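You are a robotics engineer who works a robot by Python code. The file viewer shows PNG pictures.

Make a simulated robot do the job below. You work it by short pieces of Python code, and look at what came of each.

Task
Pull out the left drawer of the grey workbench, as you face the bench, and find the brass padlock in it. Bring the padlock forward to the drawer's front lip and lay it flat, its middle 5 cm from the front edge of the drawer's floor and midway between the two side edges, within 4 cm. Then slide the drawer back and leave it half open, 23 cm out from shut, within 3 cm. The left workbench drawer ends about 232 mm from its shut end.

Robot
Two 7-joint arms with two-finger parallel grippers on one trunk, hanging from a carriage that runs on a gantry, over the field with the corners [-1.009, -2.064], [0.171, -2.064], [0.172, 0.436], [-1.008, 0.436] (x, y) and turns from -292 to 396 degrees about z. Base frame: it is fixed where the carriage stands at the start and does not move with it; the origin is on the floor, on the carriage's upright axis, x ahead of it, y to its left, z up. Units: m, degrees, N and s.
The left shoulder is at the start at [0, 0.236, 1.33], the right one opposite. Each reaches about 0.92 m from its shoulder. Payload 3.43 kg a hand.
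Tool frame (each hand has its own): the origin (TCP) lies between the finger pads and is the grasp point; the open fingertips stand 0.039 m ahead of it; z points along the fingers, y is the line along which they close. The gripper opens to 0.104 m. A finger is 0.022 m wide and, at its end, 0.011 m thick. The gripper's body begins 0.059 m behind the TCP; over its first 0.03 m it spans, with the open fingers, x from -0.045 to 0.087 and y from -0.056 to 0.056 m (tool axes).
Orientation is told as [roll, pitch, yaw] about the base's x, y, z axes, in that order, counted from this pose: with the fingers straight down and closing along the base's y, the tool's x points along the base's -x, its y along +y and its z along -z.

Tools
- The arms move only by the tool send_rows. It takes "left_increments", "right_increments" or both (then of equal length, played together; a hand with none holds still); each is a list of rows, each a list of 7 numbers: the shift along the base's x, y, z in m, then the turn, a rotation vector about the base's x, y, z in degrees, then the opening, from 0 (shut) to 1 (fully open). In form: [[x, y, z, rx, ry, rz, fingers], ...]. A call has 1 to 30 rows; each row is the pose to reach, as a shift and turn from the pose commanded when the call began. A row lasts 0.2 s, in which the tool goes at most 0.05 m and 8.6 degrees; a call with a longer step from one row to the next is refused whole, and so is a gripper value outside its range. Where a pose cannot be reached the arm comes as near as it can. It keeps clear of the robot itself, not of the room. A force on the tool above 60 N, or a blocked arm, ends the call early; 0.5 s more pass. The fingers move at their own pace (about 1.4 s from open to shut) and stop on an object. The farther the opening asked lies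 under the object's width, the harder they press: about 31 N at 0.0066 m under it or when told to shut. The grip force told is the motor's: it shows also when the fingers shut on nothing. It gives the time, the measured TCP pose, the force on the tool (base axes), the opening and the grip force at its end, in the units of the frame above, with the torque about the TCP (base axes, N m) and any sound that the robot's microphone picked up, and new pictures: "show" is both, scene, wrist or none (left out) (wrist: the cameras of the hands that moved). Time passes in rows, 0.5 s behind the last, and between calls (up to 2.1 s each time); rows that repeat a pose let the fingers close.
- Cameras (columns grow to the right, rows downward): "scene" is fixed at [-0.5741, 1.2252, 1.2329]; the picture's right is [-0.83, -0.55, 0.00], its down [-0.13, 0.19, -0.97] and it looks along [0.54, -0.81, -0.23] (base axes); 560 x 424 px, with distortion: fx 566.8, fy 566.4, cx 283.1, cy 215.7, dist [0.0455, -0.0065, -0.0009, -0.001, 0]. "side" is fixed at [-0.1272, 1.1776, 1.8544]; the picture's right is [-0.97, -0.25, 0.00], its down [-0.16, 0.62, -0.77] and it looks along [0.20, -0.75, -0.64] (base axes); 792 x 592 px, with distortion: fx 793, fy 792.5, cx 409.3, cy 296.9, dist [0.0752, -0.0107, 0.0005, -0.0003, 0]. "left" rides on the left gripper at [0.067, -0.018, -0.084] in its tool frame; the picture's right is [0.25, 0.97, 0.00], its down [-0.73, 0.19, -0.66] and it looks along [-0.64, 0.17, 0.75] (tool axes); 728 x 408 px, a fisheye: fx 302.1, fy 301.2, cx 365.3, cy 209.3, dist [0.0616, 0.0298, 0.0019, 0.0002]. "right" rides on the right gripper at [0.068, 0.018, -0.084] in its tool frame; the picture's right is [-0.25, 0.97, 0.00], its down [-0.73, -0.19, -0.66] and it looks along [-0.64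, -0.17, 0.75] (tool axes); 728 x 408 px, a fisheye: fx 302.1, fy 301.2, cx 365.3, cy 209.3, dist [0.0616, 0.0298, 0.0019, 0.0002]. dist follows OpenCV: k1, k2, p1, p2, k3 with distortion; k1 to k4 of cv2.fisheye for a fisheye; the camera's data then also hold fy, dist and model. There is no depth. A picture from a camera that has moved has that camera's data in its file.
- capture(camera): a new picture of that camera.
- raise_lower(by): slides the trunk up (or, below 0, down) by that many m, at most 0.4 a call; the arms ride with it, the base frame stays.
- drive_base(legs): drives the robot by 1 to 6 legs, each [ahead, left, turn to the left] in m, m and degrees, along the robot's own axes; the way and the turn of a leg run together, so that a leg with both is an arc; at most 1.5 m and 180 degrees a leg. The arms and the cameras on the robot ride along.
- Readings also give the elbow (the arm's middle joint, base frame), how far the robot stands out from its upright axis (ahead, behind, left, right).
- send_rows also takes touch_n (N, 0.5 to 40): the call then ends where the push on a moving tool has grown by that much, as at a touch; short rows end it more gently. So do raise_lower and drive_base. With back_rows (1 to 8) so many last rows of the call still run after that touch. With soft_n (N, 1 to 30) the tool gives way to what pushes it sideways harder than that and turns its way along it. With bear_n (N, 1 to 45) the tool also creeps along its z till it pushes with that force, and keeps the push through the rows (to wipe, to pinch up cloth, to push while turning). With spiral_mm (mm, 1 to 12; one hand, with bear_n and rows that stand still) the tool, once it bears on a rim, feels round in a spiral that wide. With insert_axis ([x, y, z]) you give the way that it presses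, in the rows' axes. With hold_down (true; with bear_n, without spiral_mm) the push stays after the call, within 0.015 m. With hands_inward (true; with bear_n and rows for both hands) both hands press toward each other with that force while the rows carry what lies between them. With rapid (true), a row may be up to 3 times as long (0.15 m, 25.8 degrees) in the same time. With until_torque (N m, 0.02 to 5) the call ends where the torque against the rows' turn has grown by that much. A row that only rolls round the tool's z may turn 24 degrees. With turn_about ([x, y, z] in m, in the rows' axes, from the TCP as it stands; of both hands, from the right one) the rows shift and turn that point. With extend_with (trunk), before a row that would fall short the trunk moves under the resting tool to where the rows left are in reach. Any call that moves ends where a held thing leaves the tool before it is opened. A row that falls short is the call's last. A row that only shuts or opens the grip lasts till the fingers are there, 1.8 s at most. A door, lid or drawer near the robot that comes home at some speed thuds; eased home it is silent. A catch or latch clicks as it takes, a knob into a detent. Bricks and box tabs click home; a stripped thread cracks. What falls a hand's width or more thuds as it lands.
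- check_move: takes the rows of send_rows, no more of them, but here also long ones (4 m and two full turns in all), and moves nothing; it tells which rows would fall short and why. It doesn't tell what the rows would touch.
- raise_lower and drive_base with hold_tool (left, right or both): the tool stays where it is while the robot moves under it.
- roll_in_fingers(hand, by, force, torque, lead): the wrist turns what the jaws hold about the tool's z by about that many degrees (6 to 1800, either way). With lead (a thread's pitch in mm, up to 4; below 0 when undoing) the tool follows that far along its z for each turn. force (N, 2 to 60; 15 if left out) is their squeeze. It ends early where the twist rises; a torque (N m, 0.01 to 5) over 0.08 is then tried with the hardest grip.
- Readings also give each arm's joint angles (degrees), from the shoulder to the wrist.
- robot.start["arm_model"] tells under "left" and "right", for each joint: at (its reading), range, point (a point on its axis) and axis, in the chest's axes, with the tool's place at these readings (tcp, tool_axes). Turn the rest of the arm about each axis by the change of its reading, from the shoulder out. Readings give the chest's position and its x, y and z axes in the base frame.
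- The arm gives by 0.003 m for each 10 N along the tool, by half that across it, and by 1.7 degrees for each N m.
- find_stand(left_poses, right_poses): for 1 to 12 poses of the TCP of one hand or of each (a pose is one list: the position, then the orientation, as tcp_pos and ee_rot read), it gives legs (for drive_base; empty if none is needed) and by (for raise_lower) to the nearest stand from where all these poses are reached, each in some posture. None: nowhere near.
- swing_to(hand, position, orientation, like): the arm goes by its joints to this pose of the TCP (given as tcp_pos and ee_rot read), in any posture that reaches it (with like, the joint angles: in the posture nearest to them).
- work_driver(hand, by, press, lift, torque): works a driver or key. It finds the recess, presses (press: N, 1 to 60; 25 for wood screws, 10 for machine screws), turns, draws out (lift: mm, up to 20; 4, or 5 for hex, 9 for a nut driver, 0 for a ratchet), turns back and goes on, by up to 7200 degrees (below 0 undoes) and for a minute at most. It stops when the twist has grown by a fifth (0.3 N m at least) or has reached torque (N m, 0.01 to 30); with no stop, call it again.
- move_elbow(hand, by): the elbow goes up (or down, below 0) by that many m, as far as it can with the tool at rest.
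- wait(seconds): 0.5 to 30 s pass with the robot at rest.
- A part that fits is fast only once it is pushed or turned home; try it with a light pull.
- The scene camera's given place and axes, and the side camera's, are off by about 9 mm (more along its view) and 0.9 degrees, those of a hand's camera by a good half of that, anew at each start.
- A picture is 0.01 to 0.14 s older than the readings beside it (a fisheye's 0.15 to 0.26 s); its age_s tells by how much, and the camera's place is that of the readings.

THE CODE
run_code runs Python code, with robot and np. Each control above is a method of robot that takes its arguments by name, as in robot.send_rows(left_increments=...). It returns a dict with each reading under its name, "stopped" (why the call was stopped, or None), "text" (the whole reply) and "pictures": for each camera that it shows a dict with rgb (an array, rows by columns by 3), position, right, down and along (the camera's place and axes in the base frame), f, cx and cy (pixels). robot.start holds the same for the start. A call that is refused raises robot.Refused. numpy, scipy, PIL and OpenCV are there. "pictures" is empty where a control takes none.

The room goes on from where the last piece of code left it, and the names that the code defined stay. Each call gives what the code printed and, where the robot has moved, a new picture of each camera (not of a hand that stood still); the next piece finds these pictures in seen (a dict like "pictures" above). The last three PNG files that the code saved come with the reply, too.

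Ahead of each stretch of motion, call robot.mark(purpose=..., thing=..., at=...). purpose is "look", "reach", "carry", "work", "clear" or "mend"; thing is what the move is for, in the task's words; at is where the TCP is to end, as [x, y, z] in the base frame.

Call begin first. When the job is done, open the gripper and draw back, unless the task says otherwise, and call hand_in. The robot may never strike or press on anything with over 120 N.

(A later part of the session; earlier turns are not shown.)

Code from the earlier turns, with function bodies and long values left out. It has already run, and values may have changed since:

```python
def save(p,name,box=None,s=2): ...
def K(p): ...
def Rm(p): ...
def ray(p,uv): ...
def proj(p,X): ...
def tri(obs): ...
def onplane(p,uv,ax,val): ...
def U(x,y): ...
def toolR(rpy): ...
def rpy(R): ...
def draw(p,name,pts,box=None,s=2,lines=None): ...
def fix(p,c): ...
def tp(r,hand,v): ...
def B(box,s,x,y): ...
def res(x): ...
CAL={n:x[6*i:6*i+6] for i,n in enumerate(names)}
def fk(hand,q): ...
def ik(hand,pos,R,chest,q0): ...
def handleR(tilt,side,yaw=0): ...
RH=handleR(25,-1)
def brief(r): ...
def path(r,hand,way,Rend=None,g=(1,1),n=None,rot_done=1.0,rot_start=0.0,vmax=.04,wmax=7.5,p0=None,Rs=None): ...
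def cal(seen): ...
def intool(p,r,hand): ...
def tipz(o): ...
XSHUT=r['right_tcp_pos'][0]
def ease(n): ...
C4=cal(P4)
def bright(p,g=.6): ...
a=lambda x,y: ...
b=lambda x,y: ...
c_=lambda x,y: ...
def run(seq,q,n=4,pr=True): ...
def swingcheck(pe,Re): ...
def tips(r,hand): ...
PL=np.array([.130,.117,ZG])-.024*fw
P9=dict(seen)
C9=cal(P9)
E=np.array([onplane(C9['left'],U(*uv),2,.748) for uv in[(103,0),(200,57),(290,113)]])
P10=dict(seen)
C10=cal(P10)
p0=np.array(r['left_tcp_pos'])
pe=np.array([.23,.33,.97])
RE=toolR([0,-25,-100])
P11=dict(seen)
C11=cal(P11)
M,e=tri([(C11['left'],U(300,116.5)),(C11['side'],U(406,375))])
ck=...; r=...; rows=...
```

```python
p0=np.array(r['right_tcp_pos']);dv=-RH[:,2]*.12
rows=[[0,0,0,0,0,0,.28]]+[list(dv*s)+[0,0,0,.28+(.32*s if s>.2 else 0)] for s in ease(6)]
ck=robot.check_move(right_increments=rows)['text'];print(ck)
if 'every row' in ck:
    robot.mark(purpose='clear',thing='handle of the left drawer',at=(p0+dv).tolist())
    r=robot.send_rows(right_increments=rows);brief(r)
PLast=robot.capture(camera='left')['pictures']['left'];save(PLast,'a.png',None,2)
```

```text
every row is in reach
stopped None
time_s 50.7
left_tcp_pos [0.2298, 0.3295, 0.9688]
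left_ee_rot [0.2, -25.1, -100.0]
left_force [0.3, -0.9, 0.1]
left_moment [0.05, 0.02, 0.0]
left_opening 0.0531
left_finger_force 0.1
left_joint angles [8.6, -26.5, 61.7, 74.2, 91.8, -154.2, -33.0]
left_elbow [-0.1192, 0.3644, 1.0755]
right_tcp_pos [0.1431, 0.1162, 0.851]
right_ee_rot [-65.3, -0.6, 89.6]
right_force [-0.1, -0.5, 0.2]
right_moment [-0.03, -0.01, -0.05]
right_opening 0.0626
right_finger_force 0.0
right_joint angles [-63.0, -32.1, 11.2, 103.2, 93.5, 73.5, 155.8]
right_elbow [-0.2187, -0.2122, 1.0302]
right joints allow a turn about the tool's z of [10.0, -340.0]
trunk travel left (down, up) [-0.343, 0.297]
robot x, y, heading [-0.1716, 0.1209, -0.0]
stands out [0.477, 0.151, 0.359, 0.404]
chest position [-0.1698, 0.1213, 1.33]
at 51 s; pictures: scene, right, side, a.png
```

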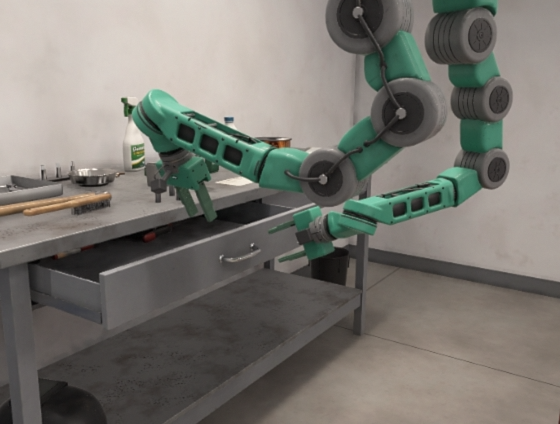

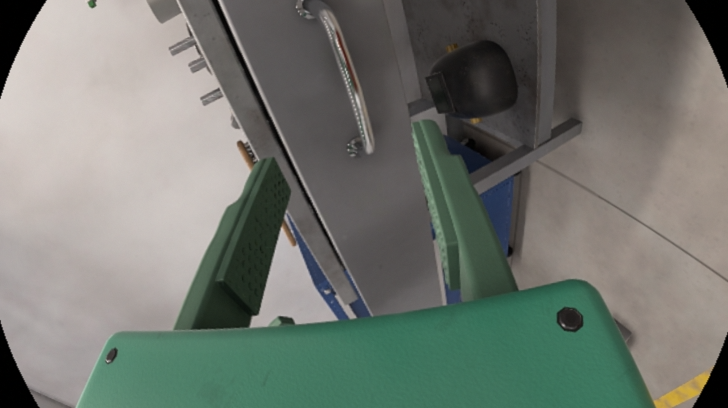

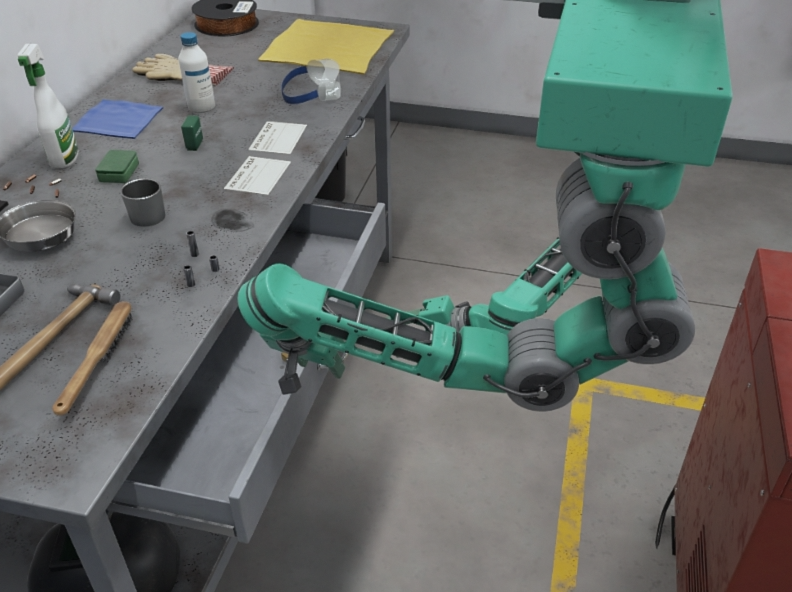

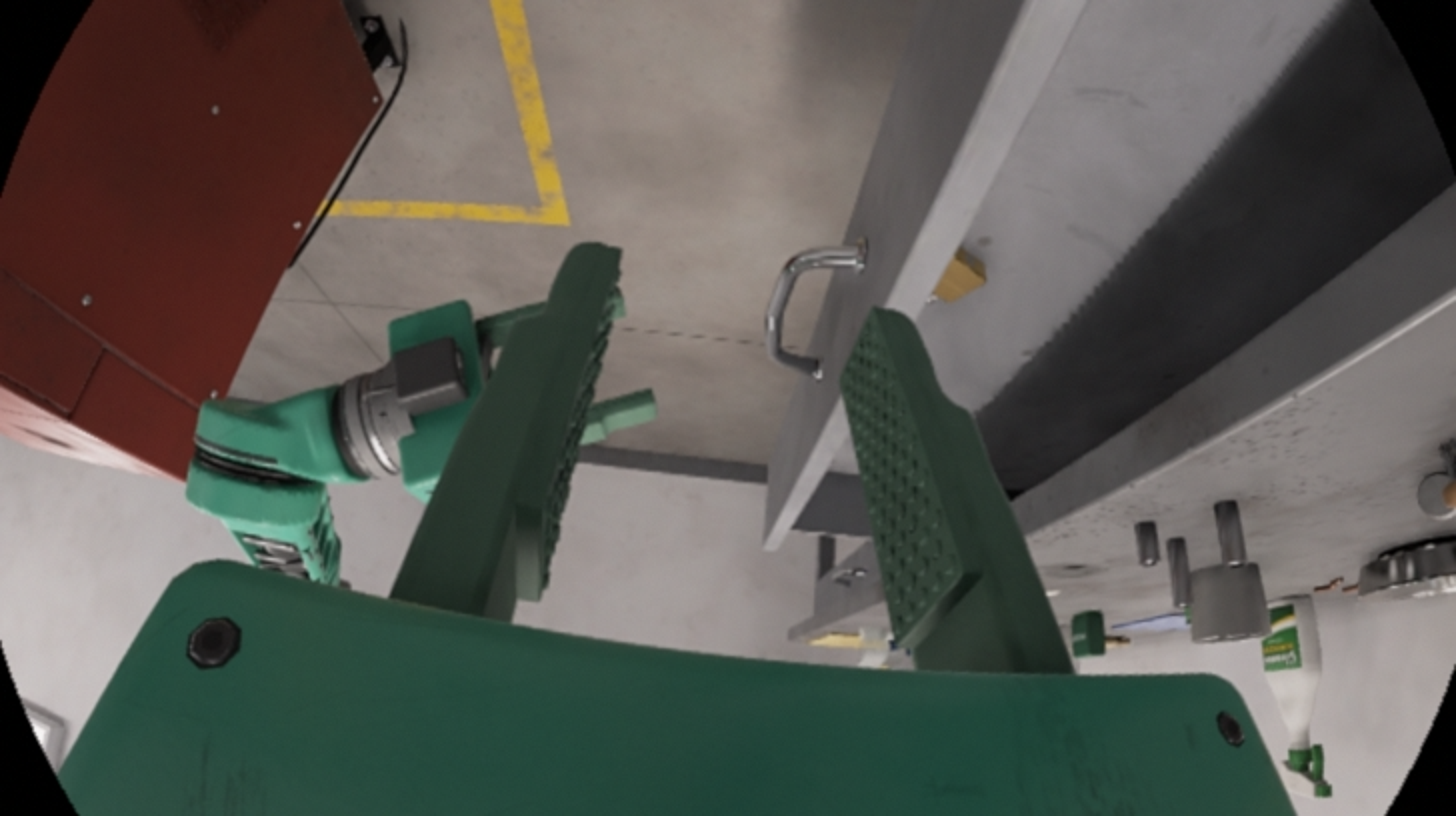

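```python
CL=fix(PLast,CAL['left']);CE=cal(seen)
c1=tri([(CE['scene'],U(104.5,276)),(CE['side'],U(240,499.5))])[0];print('front corner',c1,'out',.3987-(c1[0]-.1272))
k0=onplane(C11['left'],U(318.5,116.5),2,.762);k1=onplane(CL,U(493.5,140),2,.762);print('padlock corner before/after',k0,k1,k1-k0)
```

```text
front corner [0.293  0.5329 0.8553] out 0.23288452829578235
padlock corner before/after [0.1598 0.1366 0.762 ] [0.3879 0.1359 0.762 ] [ 0.2281 -0.0007  0.    ]
at 51 s; pictures: none, as the robot has not moved
```

Request:
hand_in()

```text
Handed in.
```

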